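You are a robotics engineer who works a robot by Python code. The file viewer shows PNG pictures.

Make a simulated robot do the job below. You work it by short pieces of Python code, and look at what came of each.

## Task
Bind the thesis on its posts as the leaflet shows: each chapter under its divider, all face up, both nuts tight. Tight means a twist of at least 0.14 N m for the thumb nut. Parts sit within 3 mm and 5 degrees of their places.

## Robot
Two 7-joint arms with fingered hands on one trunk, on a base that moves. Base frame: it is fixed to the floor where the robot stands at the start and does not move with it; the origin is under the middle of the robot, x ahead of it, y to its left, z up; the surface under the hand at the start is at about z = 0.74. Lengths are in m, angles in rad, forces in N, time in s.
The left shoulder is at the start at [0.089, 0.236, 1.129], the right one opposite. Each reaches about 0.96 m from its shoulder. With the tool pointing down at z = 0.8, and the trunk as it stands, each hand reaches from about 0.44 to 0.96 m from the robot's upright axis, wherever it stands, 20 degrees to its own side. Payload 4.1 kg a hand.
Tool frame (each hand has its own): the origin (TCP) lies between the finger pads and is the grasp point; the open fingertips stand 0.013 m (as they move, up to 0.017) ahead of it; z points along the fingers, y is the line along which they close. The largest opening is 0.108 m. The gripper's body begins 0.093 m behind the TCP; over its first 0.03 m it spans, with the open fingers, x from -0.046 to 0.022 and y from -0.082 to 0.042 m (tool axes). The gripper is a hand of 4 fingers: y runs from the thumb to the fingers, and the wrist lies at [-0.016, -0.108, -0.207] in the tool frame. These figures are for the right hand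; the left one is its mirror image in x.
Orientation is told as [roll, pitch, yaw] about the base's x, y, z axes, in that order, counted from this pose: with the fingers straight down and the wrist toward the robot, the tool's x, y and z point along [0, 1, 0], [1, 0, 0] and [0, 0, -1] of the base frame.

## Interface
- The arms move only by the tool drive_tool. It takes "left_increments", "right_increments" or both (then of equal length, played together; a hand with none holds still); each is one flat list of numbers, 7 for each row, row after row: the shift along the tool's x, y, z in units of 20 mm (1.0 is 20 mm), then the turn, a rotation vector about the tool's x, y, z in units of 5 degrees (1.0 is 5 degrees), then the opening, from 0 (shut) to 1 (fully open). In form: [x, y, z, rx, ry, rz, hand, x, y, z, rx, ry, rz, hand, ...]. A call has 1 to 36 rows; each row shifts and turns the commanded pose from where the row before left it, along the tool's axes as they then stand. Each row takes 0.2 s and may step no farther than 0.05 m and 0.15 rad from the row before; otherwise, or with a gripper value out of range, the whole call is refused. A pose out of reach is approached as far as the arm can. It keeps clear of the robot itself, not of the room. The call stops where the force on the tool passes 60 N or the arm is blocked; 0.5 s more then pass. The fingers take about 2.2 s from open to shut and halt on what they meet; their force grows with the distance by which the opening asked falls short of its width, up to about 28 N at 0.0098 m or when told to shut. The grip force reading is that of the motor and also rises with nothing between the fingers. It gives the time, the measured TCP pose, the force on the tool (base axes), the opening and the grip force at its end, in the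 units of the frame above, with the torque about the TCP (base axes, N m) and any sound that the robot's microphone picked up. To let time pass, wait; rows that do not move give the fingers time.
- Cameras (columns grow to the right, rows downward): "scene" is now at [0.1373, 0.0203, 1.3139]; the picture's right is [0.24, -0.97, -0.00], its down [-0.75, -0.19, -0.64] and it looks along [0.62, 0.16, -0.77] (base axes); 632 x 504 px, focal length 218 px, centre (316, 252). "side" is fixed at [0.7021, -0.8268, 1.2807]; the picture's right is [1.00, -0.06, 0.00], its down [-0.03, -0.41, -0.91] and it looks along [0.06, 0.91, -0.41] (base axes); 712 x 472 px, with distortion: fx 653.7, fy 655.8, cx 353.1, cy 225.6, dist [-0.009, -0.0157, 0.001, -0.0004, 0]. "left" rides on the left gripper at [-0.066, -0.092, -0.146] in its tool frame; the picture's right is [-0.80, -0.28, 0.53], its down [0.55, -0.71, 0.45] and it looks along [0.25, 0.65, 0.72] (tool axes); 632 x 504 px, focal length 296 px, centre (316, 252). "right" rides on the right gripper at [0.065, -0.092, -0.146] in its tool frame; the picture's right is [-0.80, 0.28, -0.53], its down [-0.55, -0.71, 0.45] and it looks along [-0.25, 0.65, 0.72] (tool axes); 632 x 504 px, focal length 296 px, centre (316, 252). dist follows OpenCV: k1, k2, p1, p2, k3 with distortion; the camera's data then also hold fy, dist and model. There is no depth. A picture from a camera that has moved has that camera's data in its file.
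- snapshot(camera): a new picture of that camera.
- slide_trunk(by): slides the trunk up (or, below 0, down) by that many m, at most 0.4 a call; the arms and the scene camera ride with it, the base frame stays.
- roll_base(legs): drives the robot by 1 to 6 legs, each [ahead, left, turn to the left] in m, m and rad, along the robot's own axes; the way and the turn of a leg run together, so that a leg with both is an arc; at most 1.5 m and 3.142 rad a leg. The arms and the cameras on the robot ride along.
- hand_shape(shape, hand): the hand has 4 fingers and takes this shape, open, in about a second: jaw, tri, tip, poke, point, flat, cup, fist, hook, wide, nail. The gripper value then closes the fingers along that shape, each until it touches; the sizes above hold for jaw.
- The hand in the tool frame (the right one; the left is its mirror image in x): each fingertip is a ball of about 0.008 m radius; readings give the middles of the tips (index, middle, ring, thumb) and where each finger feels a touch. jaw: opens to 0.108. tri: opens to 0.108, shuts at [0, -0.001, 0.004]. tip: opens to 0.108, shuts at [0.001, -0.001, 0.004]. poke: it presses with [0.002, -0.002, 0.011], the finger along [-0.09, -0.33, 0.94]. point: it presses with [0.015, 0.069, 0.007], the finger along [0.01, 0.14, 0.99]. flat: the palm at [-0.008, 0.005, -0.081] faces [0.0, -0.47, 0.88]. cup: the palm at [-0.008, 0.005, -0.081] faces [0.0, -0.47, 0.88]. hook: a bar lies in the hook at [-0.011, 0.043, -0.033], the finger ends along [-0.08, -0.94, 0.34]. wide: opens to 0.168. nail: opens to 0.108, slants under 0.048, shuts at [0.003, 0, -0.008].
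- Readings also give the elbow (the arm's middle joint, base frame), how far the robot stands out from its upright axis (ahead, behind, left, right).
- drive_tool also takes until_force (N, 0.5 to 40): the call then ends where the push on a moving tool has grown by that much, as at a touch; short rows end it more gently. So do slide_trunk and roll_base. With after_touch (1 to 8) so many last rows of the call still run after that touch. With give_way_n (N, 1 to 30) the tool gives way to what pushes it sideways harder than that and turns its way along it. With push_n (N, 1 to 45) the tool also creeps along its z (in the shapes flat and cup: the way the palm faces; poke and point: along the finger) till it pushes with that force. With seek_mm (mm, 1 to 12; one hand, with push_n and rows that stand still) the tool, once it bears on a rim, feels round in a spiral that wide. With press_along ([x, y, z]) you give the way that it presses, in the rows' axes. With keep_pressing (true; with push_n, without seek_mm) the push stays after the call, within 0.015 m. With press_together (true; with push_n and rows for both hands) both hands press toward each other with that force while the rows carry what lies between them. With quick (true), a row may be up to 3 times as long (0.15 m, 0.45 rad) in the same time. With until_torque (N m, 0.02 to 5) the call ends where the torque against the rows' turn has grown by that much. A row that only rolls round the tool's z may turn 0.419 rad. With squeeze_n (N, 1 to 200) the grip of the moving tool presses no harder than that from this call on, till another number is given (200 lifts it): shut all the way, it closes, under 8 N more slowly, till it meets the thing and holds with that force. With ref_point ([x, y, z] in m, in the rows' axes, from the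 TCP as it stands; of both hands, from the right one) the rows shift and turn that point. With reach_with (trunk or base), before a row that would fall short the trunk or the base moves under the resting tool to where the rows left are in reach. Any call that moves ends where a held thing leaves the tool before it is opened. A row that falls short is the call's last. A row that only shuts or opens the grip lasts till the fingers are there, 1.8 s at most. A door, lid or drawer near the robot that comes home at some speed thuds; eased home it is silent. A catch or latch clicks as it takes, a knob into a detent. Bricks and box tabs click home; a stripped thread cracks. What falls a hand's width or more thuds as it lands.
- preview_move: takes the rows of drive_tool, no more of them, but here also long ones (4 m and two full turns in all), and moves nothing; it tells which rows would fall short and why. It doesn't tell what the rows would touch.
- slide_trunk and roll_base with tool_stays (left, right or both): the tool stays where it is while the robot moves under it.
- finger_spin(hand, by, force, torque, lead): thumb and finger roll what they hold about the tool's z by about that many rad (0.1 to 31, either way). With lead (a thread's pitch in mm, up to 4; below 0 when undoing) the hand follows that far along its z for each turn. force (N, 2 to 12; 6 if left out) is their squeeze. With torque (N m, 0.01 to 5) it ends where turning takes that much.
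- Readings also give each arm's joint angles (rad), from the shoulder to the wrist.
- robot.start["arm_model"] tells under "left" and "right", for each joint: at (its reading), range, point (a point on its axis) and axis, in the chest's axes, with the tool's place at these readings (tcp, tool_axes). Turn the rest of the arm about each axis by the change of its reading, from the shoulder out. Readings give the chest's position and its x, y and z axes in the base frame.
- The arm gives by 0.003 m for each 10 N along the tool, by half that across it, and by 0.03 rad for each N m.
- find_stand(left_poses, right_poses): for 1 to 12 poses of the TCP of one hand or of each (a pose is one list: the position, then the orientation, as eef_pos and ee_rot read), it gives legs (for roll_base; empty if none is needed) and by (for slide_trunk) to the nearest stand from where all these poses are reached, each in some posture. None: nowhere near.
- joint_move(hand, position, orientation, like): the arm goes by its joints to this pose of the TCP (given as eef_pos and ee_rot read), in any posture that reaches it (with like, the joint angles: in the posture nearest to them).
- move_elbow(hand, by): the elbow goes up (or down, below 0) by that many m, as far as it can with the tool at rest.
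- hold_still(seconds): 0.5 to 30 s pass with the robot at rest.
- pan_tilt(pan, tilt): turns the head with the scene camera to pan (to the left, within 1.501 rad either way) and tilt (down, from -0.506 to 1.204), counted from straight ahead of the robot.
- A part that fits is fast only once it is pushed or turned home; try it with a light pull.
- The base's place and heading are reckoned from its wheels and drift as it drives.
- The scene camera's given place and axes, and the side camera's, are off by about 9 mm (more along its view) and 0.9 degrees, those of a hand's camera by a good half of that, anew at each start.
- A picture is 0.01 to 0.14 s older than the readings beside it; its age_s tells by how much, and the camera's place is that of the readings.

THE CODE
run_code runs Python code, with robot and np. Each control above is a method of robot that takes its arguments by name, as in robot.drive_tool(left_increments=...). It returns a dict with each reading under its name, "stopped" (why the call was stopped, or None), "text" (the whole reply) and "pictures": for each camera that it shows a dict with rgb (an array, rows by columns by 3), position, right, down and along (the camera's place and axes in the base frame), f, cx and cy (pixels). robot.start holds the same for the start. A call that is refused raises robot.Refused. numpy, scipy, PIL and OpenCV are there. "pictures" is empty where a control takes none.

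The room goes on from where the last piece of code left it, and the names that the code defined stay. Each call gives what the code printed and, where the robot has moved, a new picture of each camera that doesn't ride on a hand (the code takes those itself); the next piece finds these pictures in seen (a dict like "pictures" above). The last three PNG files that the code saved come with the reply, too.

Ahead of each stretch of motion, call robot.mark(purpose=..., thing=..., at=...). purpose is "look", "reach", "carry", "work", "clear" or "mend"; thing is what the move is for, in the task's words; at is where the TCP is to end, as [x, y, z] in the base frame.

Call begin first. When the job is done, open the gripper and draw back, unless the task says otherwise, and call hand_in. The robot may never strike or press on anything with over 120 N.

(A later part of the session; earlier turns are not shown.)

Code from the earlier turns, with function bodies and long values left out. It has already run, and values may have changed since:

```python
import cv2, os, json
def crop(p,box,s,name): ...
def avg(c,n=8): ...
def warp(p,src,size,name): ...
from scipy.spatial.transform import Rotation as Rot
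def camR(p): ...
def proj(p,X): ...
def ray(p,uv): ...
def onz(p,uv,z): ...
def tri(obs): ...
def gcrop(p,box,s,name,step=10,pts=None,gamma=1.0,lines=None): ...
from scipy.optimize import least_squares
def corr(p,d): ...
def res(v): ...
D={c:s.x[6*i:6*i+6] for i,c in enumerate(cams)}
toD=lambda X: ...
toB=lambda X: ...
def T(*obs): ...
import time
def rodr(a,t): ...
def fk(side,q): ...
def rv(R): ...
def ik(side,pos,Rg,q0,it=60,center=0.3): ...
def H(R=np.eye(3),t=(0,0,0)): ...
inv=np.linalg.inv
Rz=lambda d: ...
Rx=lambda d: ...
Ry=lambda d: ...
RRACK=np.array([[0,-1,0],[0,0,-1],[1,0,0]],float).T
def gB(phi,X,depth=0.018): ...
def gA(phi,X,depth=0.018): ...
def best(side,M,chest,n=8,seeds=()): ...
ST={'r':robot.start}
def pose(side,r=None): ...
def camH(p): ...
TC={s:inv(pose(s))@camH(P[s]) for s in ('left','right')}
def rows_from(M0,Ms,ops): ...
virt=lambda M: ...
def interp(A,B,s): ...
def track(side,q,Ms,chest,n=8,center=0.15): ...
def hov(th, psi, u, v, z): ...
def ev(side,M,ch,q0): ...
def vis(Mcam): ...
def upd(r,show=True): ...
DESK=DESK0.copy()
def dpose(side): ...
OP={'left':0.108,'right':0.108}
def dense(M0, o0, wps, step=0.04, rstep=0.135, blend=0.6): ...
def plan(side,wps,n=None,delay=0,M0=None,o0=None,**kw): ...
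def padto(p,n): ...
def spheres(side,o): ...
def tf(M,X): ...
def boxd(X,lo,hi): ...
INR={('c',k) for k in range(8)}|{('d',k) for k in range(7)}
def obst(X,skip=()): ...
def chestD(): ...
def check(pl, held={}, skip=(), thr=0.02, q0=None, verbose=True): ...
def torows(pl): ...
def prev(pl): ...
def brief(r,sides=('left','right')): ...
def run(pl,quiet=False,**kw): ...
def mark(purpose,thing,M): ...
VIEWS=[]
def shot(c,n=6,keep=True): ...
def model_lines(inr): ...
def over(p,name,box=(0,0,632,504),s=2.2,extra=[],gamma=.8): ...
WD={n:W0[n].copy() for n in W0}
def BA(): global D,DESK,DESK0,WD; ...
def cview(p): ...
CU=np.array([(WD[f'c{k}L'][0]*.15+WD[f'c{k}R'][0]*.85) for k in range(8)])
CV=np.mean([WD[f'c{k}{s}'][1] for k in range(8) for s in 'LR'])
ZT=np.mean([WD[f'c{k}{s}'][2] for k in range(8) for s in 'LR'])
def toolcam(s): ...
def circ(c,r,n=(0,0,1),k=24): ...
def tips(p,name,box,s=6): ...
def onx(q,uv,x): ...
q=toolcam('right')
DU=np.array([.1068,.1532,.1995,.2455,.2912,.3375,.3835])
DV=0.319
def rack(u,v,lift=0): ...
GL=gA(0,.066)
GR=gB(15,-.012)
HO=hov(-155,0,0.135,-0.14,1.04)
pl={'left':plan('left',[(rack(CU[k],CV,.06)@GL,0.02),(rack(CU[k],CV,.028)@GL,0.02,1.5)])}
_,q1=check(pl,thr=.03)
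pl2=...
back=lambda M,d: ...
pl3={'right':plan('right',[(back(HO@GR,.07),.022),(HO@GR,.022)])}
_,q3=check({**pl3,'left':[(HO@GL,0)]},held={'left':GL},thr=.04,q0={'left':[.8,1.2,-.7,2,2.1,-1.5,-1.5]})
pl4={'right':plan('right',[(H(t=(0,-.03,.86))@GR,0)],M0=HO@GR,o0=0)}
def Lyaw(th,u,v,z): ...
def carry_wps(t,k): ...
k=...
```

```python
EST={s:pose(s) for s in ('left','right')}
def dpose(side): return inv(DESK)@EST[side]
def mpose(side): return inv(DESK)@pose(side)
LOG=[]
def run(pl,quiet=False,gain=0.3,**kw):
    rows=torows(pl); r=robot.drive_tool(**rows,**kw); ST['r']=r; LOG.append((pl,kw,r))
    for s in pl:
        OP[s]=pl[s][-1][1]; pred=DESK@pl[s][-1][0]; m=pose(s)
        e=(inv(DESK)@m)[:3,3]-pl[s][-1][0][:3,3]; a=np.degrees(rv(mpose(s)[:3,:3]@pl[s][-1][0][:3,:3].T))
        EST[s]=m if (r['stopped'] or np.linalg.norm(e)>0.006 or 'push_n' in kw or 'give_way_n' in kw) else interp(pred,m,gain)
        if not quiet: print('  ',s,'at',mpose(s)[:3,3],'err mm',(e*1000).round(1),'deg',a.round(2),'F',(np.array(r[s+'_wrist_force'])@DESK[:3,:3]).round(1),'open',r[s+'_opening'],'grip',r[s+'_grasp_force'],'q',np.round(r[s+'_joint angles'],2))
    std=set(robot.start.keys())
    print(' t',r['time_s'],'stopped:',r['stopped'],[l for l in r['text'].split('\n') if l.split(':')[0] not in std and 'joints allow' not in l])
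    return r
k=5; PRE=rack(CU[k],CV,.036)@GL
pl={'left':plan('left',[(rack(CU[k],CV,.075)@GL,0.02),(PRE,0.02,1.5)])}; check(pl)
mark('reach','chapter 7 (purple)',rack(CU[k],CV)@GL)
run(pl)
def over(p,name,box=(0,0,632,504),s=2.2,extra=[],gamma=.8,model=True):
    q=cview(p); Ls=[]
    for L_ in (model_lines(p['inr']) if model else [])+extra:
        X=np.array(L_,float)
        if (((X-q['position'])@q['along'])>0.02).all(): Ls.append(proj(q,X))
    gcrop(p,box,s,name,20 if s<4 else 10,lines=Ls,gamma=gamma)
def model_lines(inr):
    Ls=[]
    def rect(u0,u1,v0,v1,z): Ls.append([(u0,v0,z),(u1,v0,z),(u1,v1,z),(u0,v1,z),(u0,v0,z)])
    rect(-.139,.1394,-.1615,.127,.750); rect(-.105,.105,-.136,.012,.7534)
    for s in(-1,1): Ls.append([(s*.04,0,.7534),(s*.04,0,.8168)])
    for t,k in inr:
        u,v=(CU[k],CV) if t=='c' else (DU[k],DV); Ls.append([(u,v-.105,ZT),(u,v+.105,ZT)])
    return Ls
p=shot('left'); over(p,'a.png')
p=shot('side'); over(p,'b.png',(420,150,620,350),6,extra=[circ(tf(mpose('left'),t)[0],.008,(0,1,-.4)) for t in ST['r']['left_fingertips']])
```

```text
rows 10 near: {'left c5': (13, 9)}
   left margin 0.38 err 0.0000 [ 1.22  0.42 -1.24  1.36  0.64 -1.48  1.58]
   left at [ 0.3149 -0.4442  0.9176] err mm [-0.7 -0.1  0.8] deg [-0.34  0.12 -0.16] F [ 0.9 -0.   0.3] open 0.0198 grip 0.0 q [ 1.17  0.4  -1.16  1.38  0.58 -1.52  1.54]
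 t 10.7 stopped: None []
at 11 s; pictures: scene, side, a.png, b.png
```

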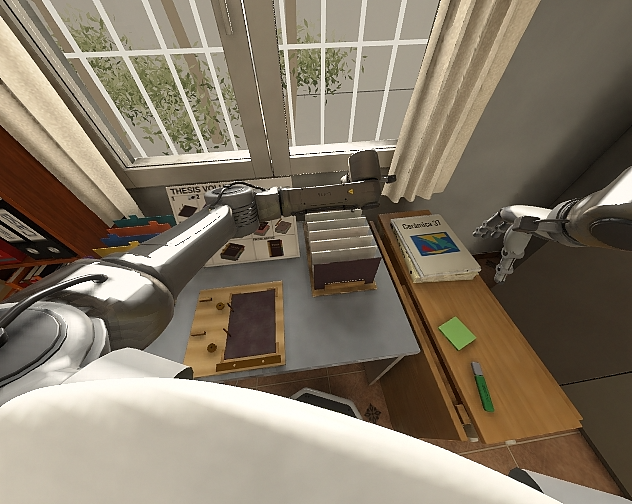

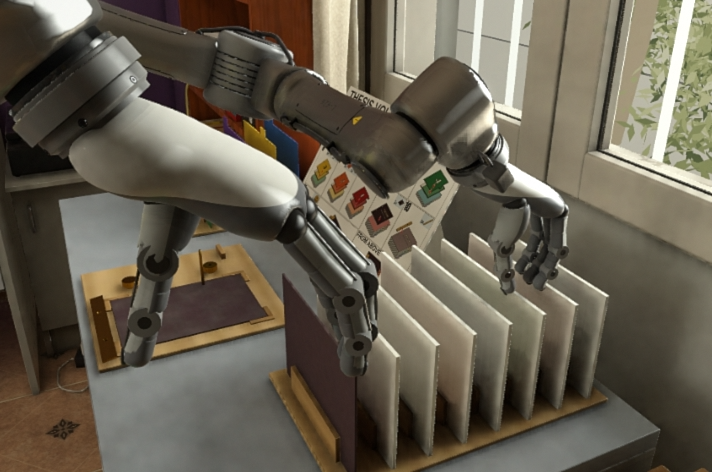

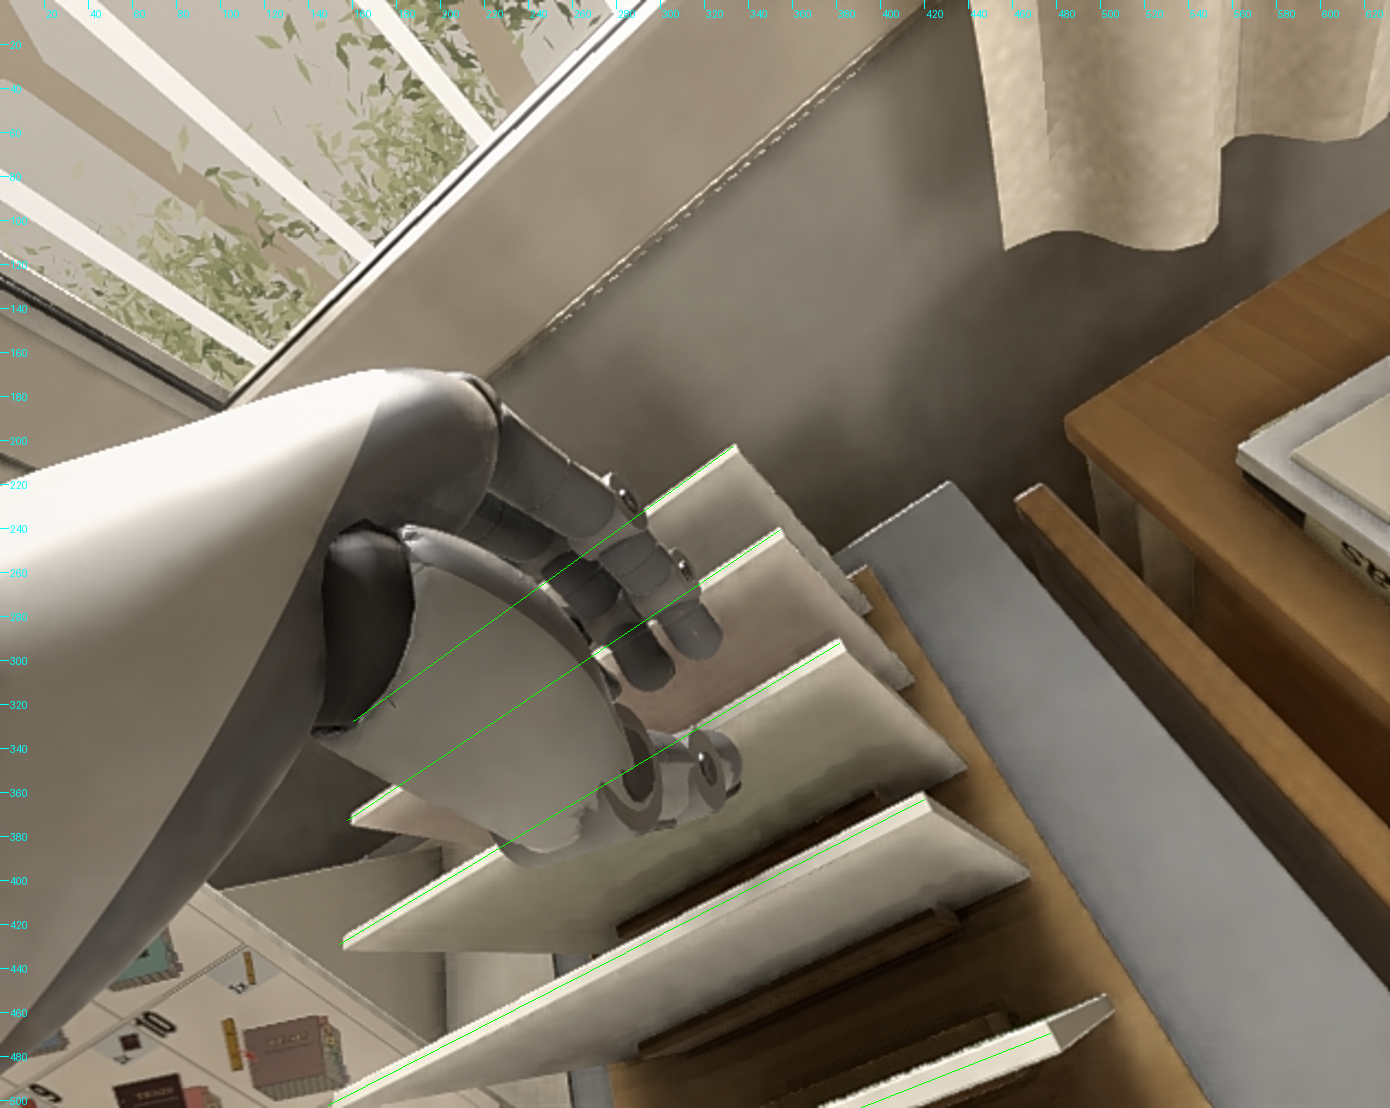

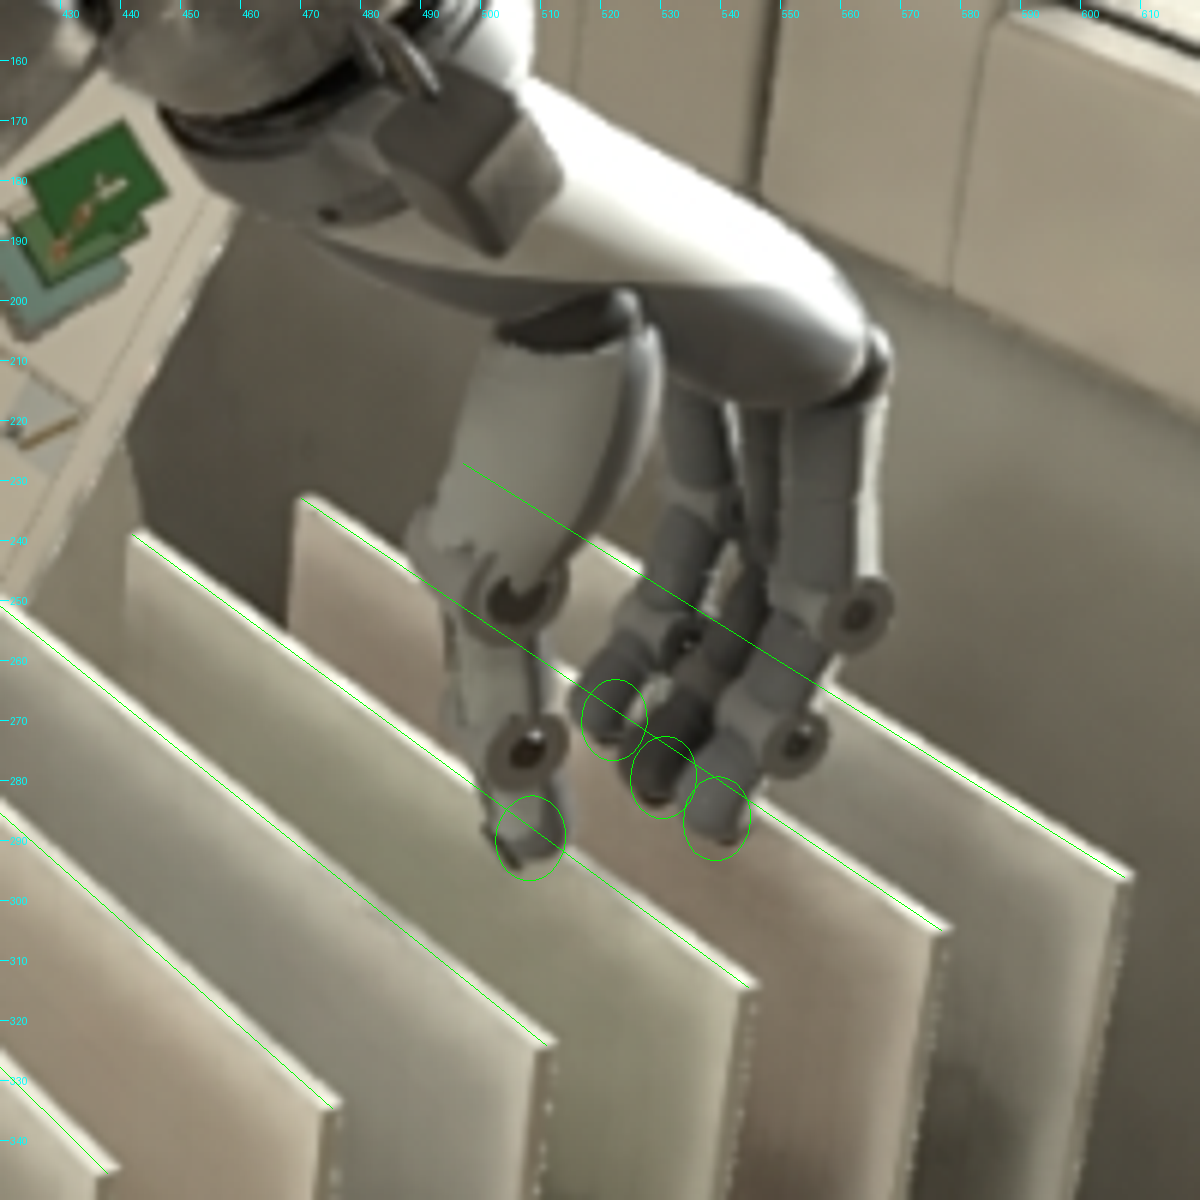

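```python
VIEWS[-2]['obs']={'c7R':(335,203.5),'c6R':(355,242),'c5R':(382.6,293),'c4R':(420.6,364.3),'c3R':(480,471),'c6L':(159.6,372),'c5L':(156,428.3)}
G=rack(CU[5],CV)@GL
pl={'left':plan('left',[(G,0.018,2.2)])}; pl['left']+=[(G,0.0)]
r=run(pl); print(r['text'])
p=shot('left',keep=False); gcrop(p,(140,180,480,504),3.5,'a.png')
p=shot('side',keep=False); gcrop(p,(420,180,620,380),5,'b.png')
```

```text
left at [ 0.3152 -0.4446  0.8832] err mm [-0.4 -0.4  2.4] deg [-0.34  0.12 -0.21] F [0.1 1.  0.1] open 0.0001 grip 28.3 q [ 1.13  0.38 -1.18  1.32  0.54 -1.46  1.55]
 t 13.4 stopped: None ['left_touch: [[-0.0108, 0.0017, 0.0042], [0.0087, 0.0018, 0.0038], [0.0266, 0.0022, 0.0001], [-0.0011, -0.0025, 0.003]]']
time_s: 13.4
left_eef_pos: [0.9401, -0.1968, 0.8832]
left_ee_rot: [-0.006, 0.002, 0.373]
left_wrist_force: [-0.3, 1.0, 0.1]
left_torque: [0.06, -0.05, -0.08]
left_opening: 0.0001
left_grasp_force: 28.3
left_shape: jaw
left_fingertips: [[-0.01, 0.0068, 0.0047], [0.0098, 0.007, 0.0035], [0.0268, 0.0063, 0.0016], [-0.001, -0.0085, 0.002]]
left_touch: [[-0.0108, 0.0017, 0.0042], [0.0087, 0.0018, 0.0038], [0.0266, 0.0022, 0.0001], [-0.0011, -0.0025, 0.003]]
left_joint angles: [1.133, 0.377, -1.182, 1.325, 0.536, -1.459, 1.55]
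left_elbow: [0.6114, 0.045, 1.0882]
right_eef_pos: [0.6615, -0.5049, 1.0625]
right_ee_rot: [0.002, 0.001, -0.001]
right_wrist_force: [-0.4, 0.9, 0.8]
right_torque: [-0.02, 0.0, 0.02]
right_opening: 0.1076
right_grasp_force: 0.1
right_shape: jaw
right_fingertips: [[0.0086, 0.0616, 0.004], [-0.0097, 0.062, 0.0031], [-0.0274, 0.0617, 0.0004], [-0.0063, -0.0604, 0.0021]]
right_joint angles: [0.813, 1.356, -0.461, 2.285, -1.981, 1.52, -2.117]
right_elbow: [0.4172, -0.8234, 1.2098]
left joints allow a turn about the tool's z of: [1.92, -0.873]
trunk travel left (down, up): [-0.726, 0.214]
robot x, y, heading: [0.1683, -0.2377, 0.0]
stands out: [0.821, 0.289, 0.352, 0.661]
chest position: [0.173, -0.2385, 1.2195]
chest axes: [[1.0, -0.0003, -0.0043], [0.0003, 1.0, 0.0013], [0.0043, -0.0013, 1.0]]
head pan, tilt: [0.248, 0.876]
at 13 s; pictures: scene, side, a.png, b.png
```

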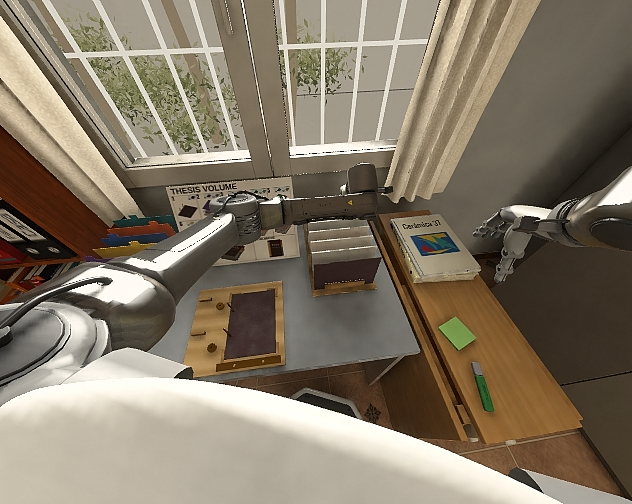

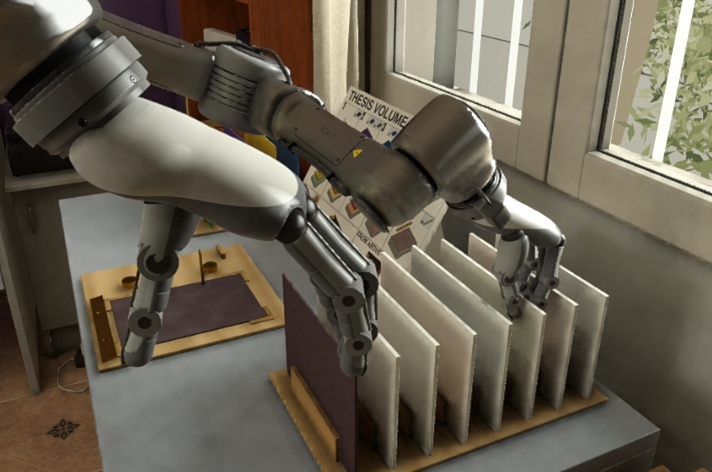

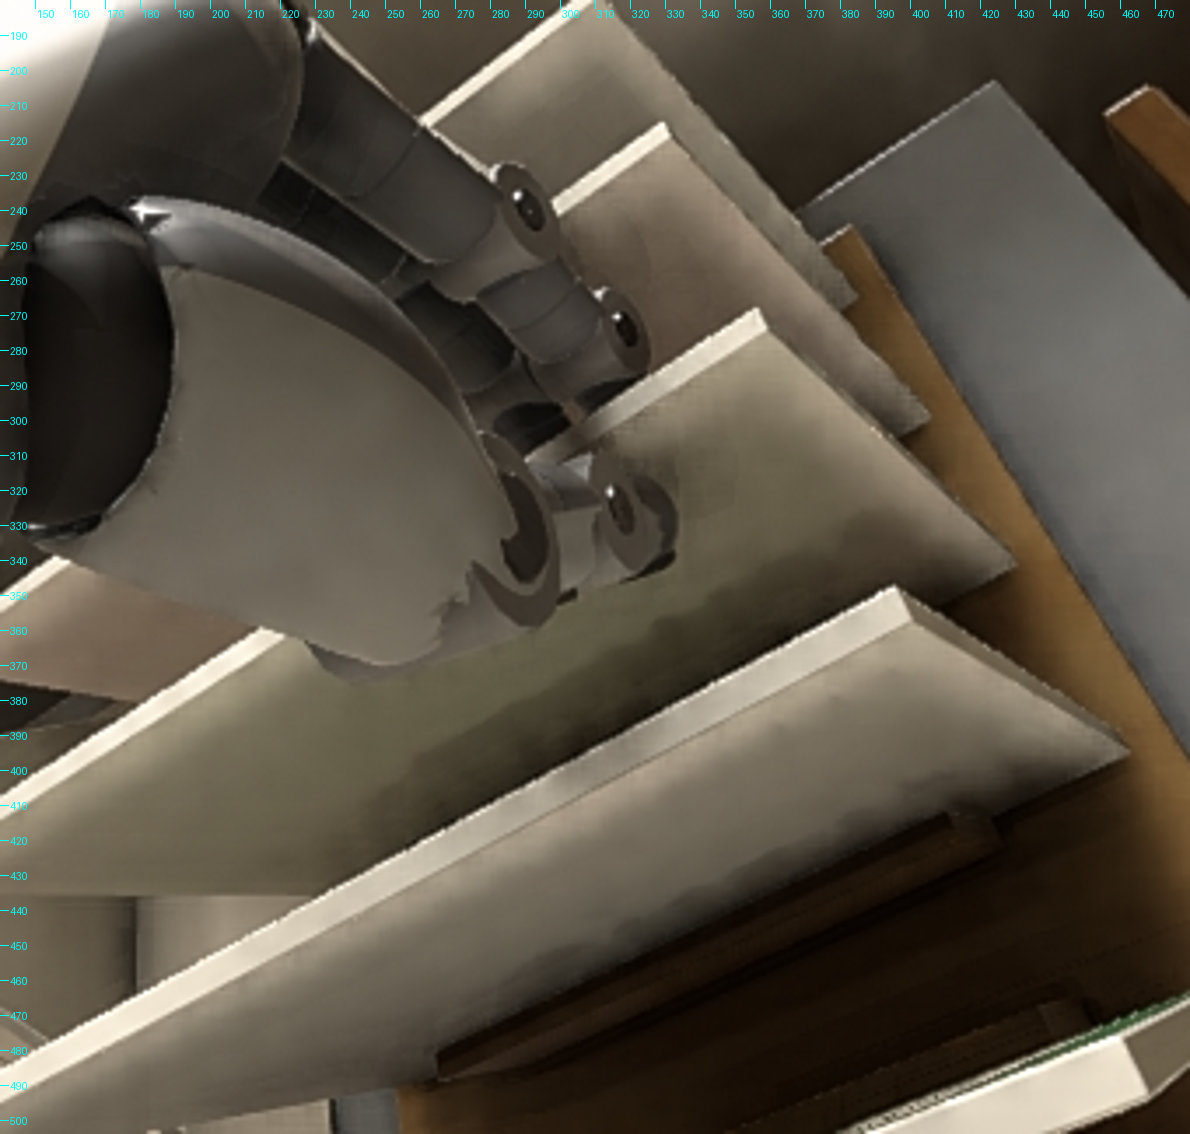

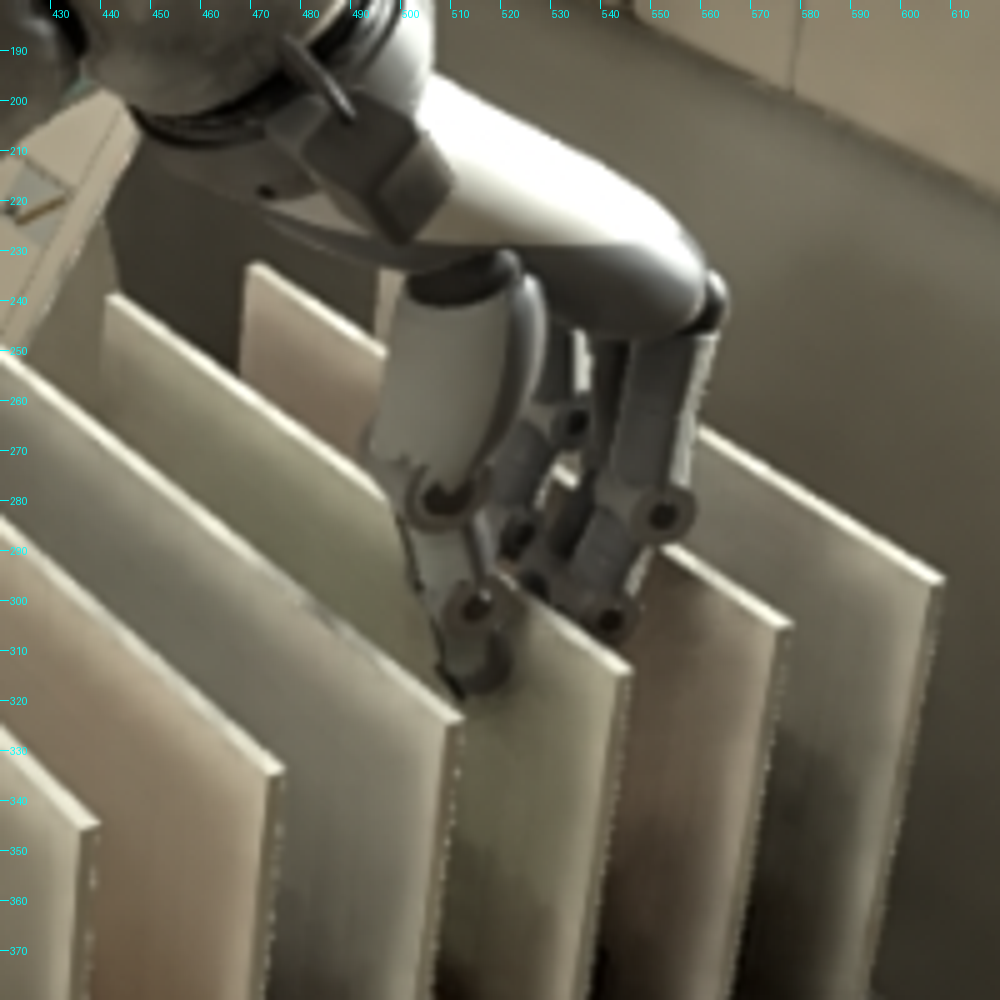

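```python
mark('carry','chapter 7 (purple)',HO@GL)
pl={'left':plan('left',[(rack(CU[5],CV,.05)@GL,0,2.5),(rack(CU[5],CV,.18)@GL,0)])}
r=run(pl); INR.discard(('c',5)); print(r['left_fingertips'],r['left_torque'])
def sheet_lines(M,z=0,holes=True):
    Ls=[tf(M,[(.105,.012,z),(-.105,.012,z),(-.105,-.136,z),(.105,-.136,z),(.105,.012,z)])]
    if holes: Ls+=[tf(M,circ((s*.04,0,z),.003)) for s in(-1,1)]
    return Ls
Ms=dpose('left')@inv(GL)
p=shot('left',keep=False); over(p,'a.png',(140,180,520,504),3.5,extra=sheet_lines(Ms,-.0024),model=False)
p=shot('side',keep=False); over(p,'b.png',(400,60,640,330),4.5,extra=sheet_lines(Ms,-.0024),model=False)
```

```text
left at [ 0.3153 -0.4436  1.0613] err mm [-0.4  0.5  0.5] deg [-0.06  0.11  0.07] F [-0.2 -0.6 -1.3] open 0.0001 grip 27.8 q [ 1.34  0.45 -1.02  1.45  0.72 -1.72  1.47]
 t 15.7 stopped: None ['left_touch: [[-0.0082, 0.0026, 0.0036], [0.0093, 0.0019, 0.0041], [0.028, 0.0, 0.0007], [-0.0021, -0.0032, 0.0035]]']
[[-0.0088, 0.0074, 0.0036], [0.0098, 0.007, 0.0035], [0.0279, 0.0068, -0.0011], [-0.001, -0.0085, 0.002]] [-0.07, -0.04, -0.02]
at 16 s; pictures: scene, side, a.png, b.png
```

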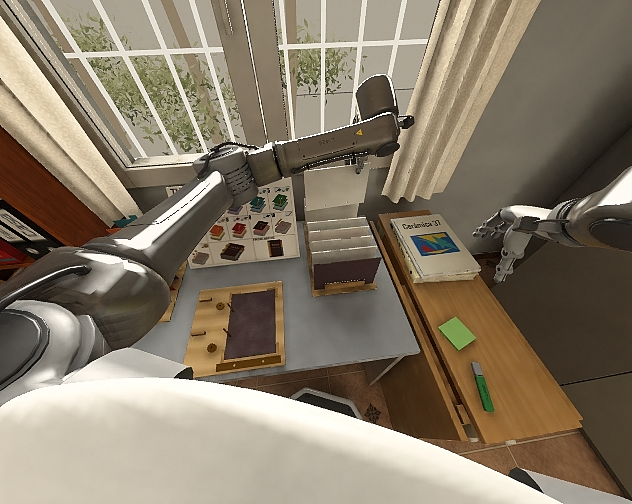

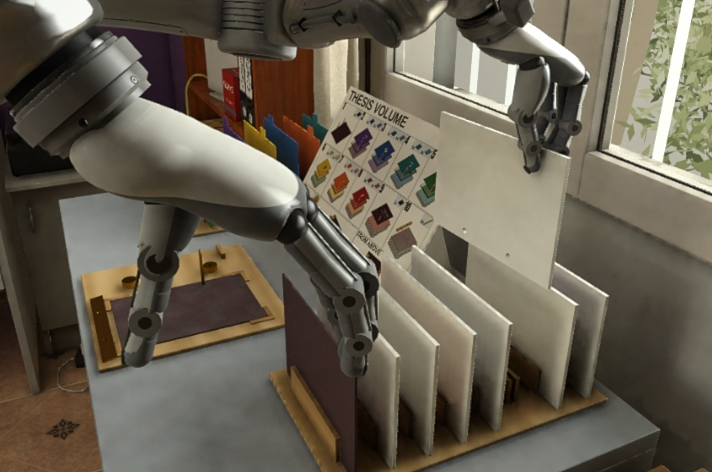

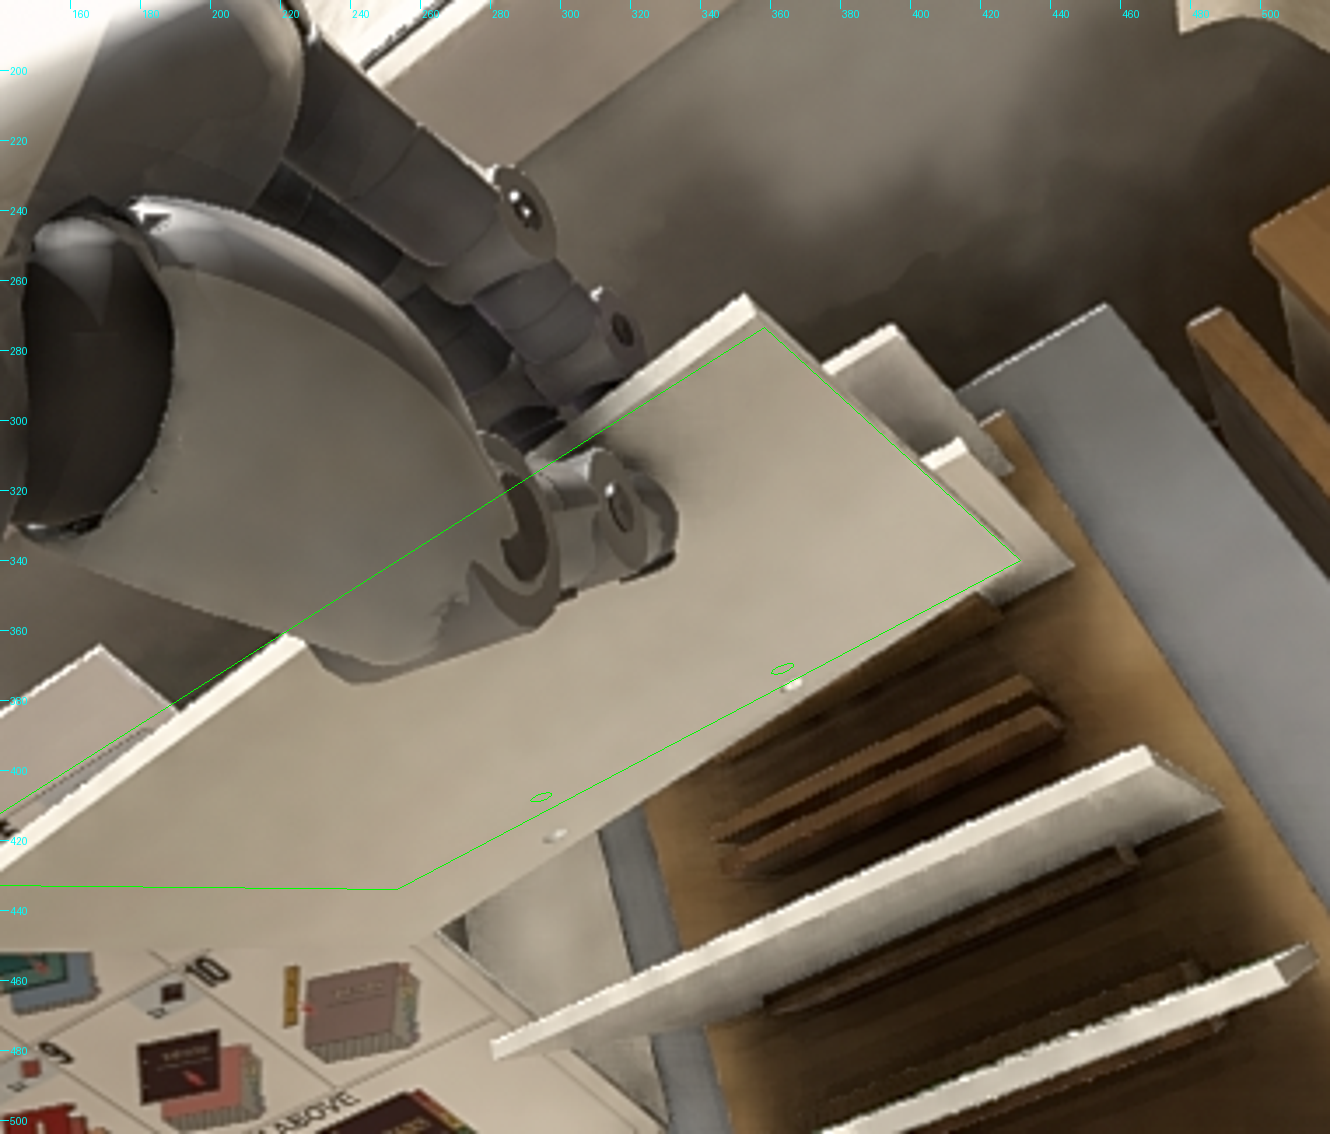

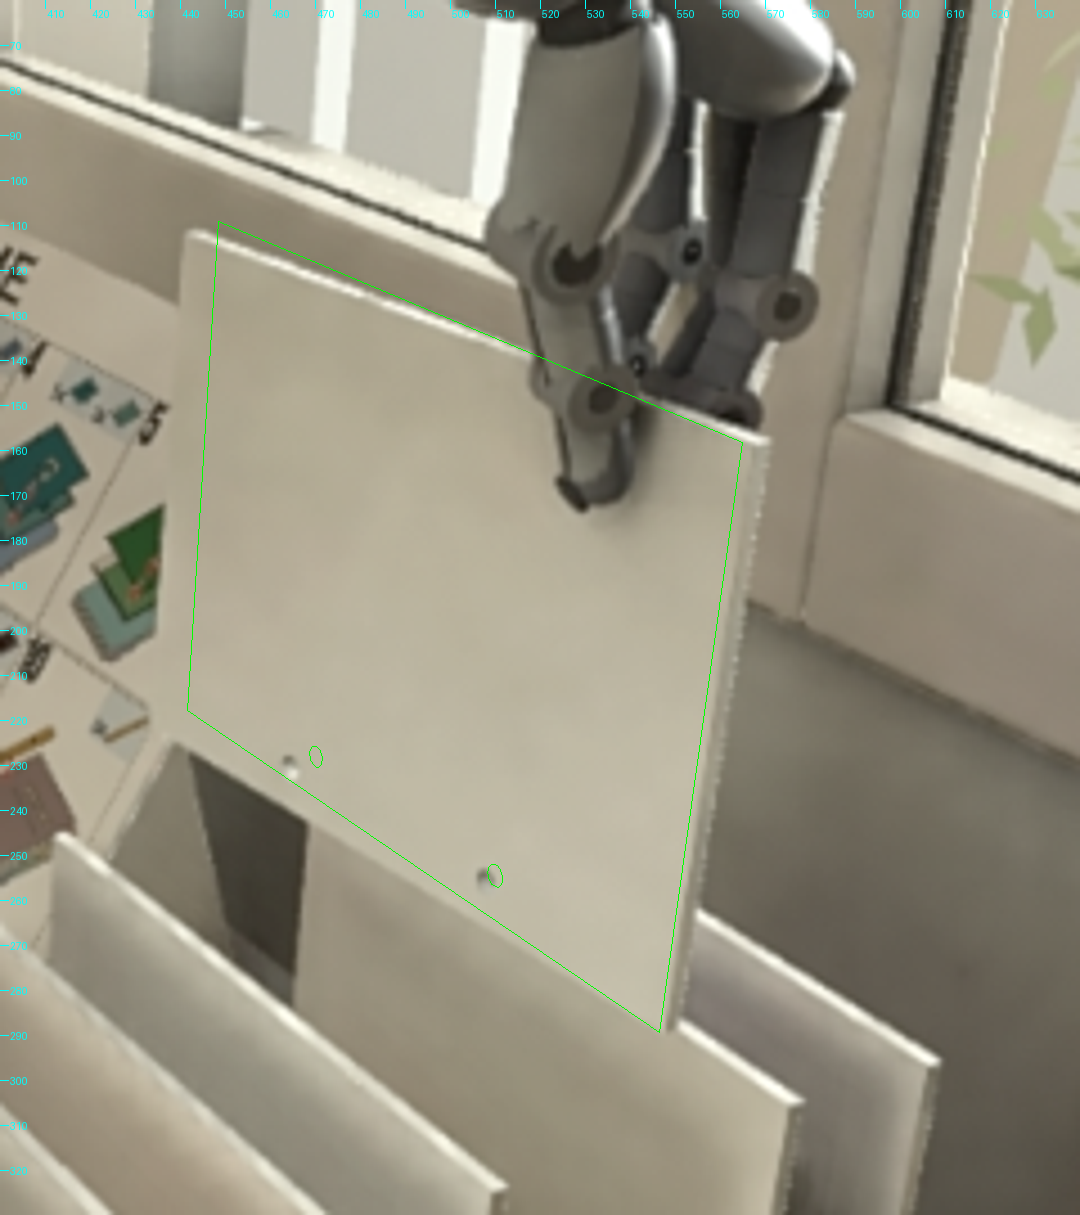

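```python
from scipy.ndimage import map_coordinates, gaussian_filter
MASK={'left':np.zeros((504,632),np.uint8)}
cv2.fillPoly(MASK['left'],[np.int32([(0,215),(175,160),(225,168),(296,222),(329,265),(329,288),(312,300),(338,320),(336,345),(298,365),(245,381),(222,368),(140,342),(0,495)])],1)
MASK['right']=MASK['left'][:,::-1].copy()
def sheet_edges(M,t,cpos,crease=True,n=60):
    c=tf(inv(M),cpos)[0]; zn=np.sign(c[2])*t/2; out=[]
    for a,b,nr,nm in [((-.105,.012),(.105,.012),(0,1),'spine'),((-.105,-.136),(.105,-.136),(0,-1),'fore'),((.105,-.136),(.105,.012),(1,0),'head'),((-.105,-.136),(-.105,.012),(-1,0),'tail')]:
        a=np.array(a);b=np.array(b); f=np.linspace(.03,.97,n)[:,None]; XY=a+(b-a)*f; dirn=np.r_[(b-a)/np.linalg.norm(b-a),0]
        visible=(c[:2]-a)@np.array(nr)>0
        for z,kind in ([(-zn,'sil')]+([(zn,'crease')] if crease else []) if visible else [(zn,'sil')]):
            out.append((np.c_[XY,np.full(n,z)],dirn,nm,kind))
    return out
def lab(p,sg):
    if ('lab',sg) not in p:
        a=np.sqrt(p['rgb'].astype(np.float32)/255)*255; p[('lab',sg)]=np.stack([gaussian_filter(a[...,i],sg) for i in range(3)],-1)
    return p[('lab',sg)]
def samp(im,uv): return np.stack([map_coordinates(im[...,i],[uv[...,1]-.5,uv[...,0]-.5],order=1,mode='nearest') for i in range(3)],-1)
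def eproj(q,M,X,dirn):
    uv=proj(q,tf(M,X)); uv2=proj(q,tf(M,X+1e-4*dirn)); tg=uv2-uv; tg/=np.linalg.norm(tg,axis=1)[:,None]; return uv,np.stack([-tg[:,1],tg[:,0]],1)
def okmask(p,uv,mask):
    h,w=p['rgb'].shape[:2]; ok=(uv[:,0]>4)&(uv[:,0]<w-4)&(uv[:,1]>4)&(uv[:,1]<h-4)
    if mask is not None: ok[ok]&=mask[uv[ok,1].astype(int),uv[ok,0].astype(int)]==0
    return ok
def stack_edges(E): return np.concatenate([e[0] for e in E]),np.concatenate([np.tile(e[1],(len(e[0]),1)) for e in E])
def escore(p,q,M,X,Dn,mask,sg,sat=12):
    uv,nr=eproj(q,M,X,Dn); ok=okmask(p,uv,mask); im=lab(p,sg); uv=uv[ok]; nr=nr[ok]
    g=np.linalg.norm(samp(im,uv+nr*sg)-samp(im,uv-nr*sg),axis=1); return (g/(g+sat)).sum()/max(ok.sum(),1)
def dM(d,c): return H(t=c)@H(Rot.from_rotvec(d[3:]).as_matrix(),d[:3])@H(t=-np.array(c))
def find_edges(p,q,M,X,Dn,mask,rad,minc=4):
    uv,nr=eproj(q,M,X,Dn); ok=okmask(p,uv,mask); off=np.arange(-rad-1,rad+1.01,.25); im=lab(p,.7)
    tg=np.stack([nr[:,1],-nr[:,0]],1); prof=sum(samp(im,uv[:,None]+nr[:,None]*off[None,:,None]+tg[:,None]*k) for k in(-1,0,1))/3
    g=np.linalg.norm(prof[:,4:]-prof[:,:-4],axis=2); o=off[2:-2]; gw=g*np.exp(-.5*(o/(rad*.9))**2)
    pk=np.zeros_like(g,bool); pk[:,1:-1]=(g[:,1:-1]>=g[:,:-2])&(g[:,1:-1]>=g[:,2:]); j=np.clip((gw*pk).argmax(1),1,len(o)-2); i=np.arange(len(j))
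    a,b,c=g[i,j-1],g[i,j],g[i,j+1]; sub=np.clip(.5*(a-c)/(a-2*b+c-1e-9),-1,1)*.25
    ok&=(b>minc)&pk[i,j]; return uv+nr*(o[j]+sub)[:,None],nr,ok,b
def fit_sheet(views,M0,t,piv,grid=None,crease=True,rads=(4,3,2,1.5,1.5),prior=(.004,.004,.002,.15,.15,.08)):
    # views: (picture, camera, mask); M0 and the cameras share one frame
    M=M0.copy()
    if grid is not None:
        bs=-1; Es=[stack_edges(sheet_edges(M0,t,q['position'],False,24)) for p,q,m in views]
        for a in grid[0]:
            for b in grid[1]:
                for c in grid[2]:
                    Mt=M0@dM(np.r_[0,0,0,np.radians([a,b,c])],piv); s=sum(escore(p,q,Mt,*E,m,2.) for (p,q,m),E in zip(views,Es))
                    if s>bs: bs,M=s,Mt
    Mg=M.copy()
    for rad in rads:
        data=[]
        for p,q,m in views:
            X,Dn=stack_edges(sheet_edges(M,t,q['position'],crease)); e,nr,ok,b=find_edges(p,q,M,X,Dn,m,rad); data.append((q,X[ok],e[ok],nr[ok],np.minimum(b[ok]/15,1)))
        def res(d):
            Mt=Mg@dM(d,piv); return np.concatenate([((proj(q,tf(Mt,X))-e)*nr).sum(1)*w/.4 for q,X,e,nr,w in data]+[d/np.array(prior)])
        s=least_squares(res,np.zeros(6) if rad==rads[0] else s.x,loss='cauchy',x_scale=.001); M=Mg@dM(s.x,piv)
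    f=s.fun[:-6]; info=dict(n=len(f),inl=int((abs(f)<1.5).sum()),rms=round(float(np.sqrt(np.mean(f[abs(f)<2.5]**2))*.4),2),pts=[d[2] for d in data],cov=inv(s.jac.T@s.jac))
    return M,info
def relinfo(Mn,Ma,piv):
    d=inv(Mn)@Ma; return 'pivot shift mm %s rot deg %s'%(((tf(d,piv)[0]-piv)*1000).round(1),np.degrees(rv(d[:3,:3])).round(2))
def show_fit(p,q,M,t,name,box,s,info=None,extra=[],gamma=.9):
    z=np.sign(tf(inv(M),q['position'])[0,2])*t/2
    gcrop(p,box,s,name,20 if s<4 else 10,lines=[proj(q,L_) for L_ in sheet_lines(M,z)+extra],pts=None if info is None else info['pts'][0][::3],gamma=gamma)
pL=shot('left',keep=False); ql=toolcam('left')
t0=time.time()
SL,info=fit_sheet([(pL,ql,MASK['left'])],inv(GL),.0048,GL[:3,3],grid=(np.arange(-6,6.1,1),np.arange(-8,8.1,1),[-2,0,2]))
print(time.time()-t0,relinfo(inv(GL),SL,GL[:3,3]),info['n'],info['inl'],info['rms'],np.sqrt(np.diag(info['cov'])))
show_fit(pL,ql,SL,.0048,'a.png',(40,220,480,504),3.3,info)
over(p,'b.png',(400,60,640,330),4.5,extra=sheet_lines(dpose('left')@SL,-.0024),model=False)
```

```text
0.42201995849609375 pivot shift mm [  2.5 -10.2  -8. ] rot deg [ 0.51 -4.21  0.16] 284 226 0.38 [0.0001 0.0003 0.0002 0.0009 0.001  0.0013]
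at 16 s; pictures: a.png, b.png
```

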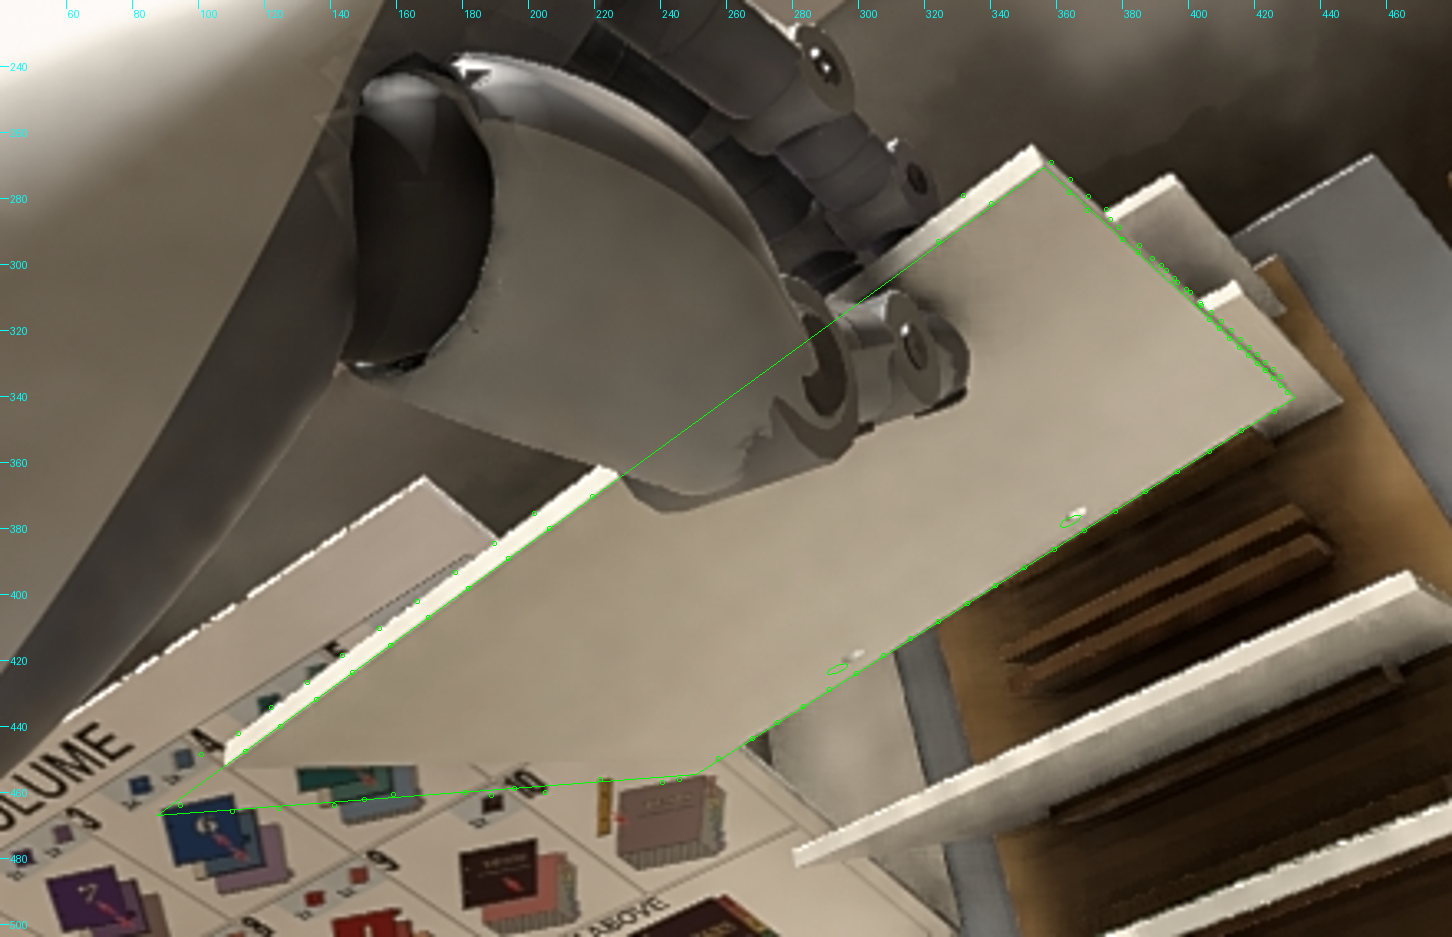

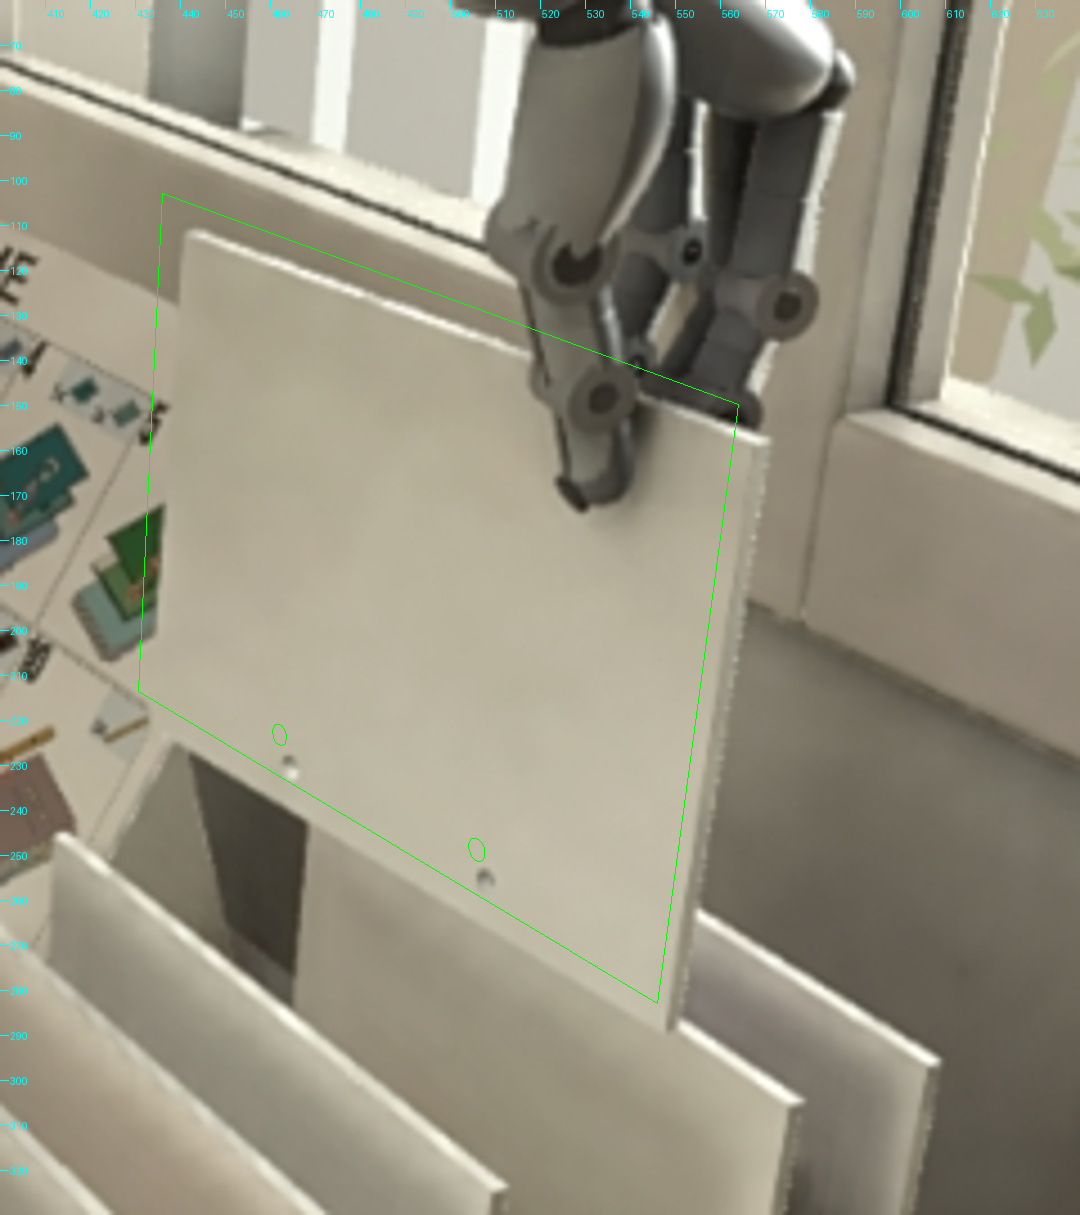

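```python
def escore(p,q,M,X,Dn,mask,sg,sat=8,seg=6):
    uv,nr=eproj(q,M,X,Dn); ok=okmask(p,uv,mask); im=lab(p,sg)
    g=(samp(im,uv+nr*sg)-samp(im,uv-nr*sg)); g=g/np.maximum(1,np.linalg.norm(g,axis=1)/25)[:,None]*ok[:,None]
    n=ok.reshape(-1,seg).sum(1); g=np.linalg.norm(g.reshape(-1,seg,3).sum(1),axis=1)/np.maximum(n,1); return (n*g/(g+sat)).sum()/max(n.sum(),1)
def fit_sheet(views,M0,t,piv,sd=(.002,.002,.001,.06,.06,.02),crease=True,rads=(1.5,1.2,1.2),N=500,seed=0):
    rg=np.random.default_rng(seed); sd=np.array(sd)
    Es=[stack_edges(sheet_edges(M0,t,q['position'],crease,36)) for p,q,m in views]
    def sc(d,sg): Mt=M0@dM(d,piv); return np.mean([escore(p,q,Mt,*E,m,sg) for (p,q,m),E in zip(views,Es)])-0.004*((d/sd)**2).sum()
    mu=np.zeros(6); C=np.diag(sd**2)
    for it,sg in enumerate((2.5,2,1.5,1.5,1.2,1,1,1)):
        n=N if it<2 else N//3; ds=rg.multivariate_normal(mu,C,n); ds[0]=mu; s=np.array([sc(d,sg) for d in ds]); el=ds[np.argsort(-s)[:max(n//12,12)]]
        mu=el[:6].mean(0); C=np.cov(el.T)*1.3+np.diag((sd*.02)**2)
    d0=mu; M=M0@dM(d0,piv)
    for rad in rads:
        data=[]
        for p,q,m in views:
            X,Dn=stack_edges(sheet_edges(M,t,q['position'],crease)); e,nr,ok,b=find_edges(p,q,M,X,Dn,m,rad); data.append((q,X[ok],e[ok],nr[ok],np.minimum(b[ok]/15,1)))
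        def res(d):
            Mt=M0@dM(d,piv); return np.concatenate([((proj(q,tf(Mt,X))-e)*nr).sum(1)*w/.4 for q,X,e,nr,w in data]+[d/sd])
        s=least_squares(res,d0,loss='cauchy',x_scale=.001); d0=s.x; M=M0@dM(d0,piv)
    f=s.fun[:-6]; info=dict(n=len(f),inl=int((abs(f)<1.5).sum()),rms=round(float(np.sqrt(np.mean(f[abs(f)<2.5]**2))*.4),2),pts=[d[2] for d in data],score=round(sc(d0,1),3))
    return M,info
def inf(i): return {k:v for k,v in i.items() if k!='pts'}
for seed in (0,1):
    t0=time.time()
    SL,info=fit_sheet([(pL,ql,MASK['left'])],inv(GL),.0048,GL[:3,3],seed=seed)
    print(time.time()-t0,relinfo(inv(GL),SL,GL[:3,3]),inf(info))
show_fit(pL,ql,SL,.0048,'a.png',(40,220,480,504),3.3,info)
over(p,'b.png',(400,60,640,330),4.5,extra=sheet_lines(dpose('left')@SL,-.0024),model=False)
```

```text
1.0985276699066162 pivot shift mm [ 1.3 -4.8 -4.3] rot deg [-0.4  -4.12 -0.16] {'n': 258, 'inl': 244, 'rms': 0.29, 'score': np.float64(0.534)}
0.8568940162658691 pivot shift mm [ 0.9 -2.8 -3. ] rot deg [-0.73 -4.1  -0.22] {'n': 255, 'inl': 249, 'rms': 0.27, 'score': np.float64(0.564)}
at 16 s; pictures: a.png, b.png
```

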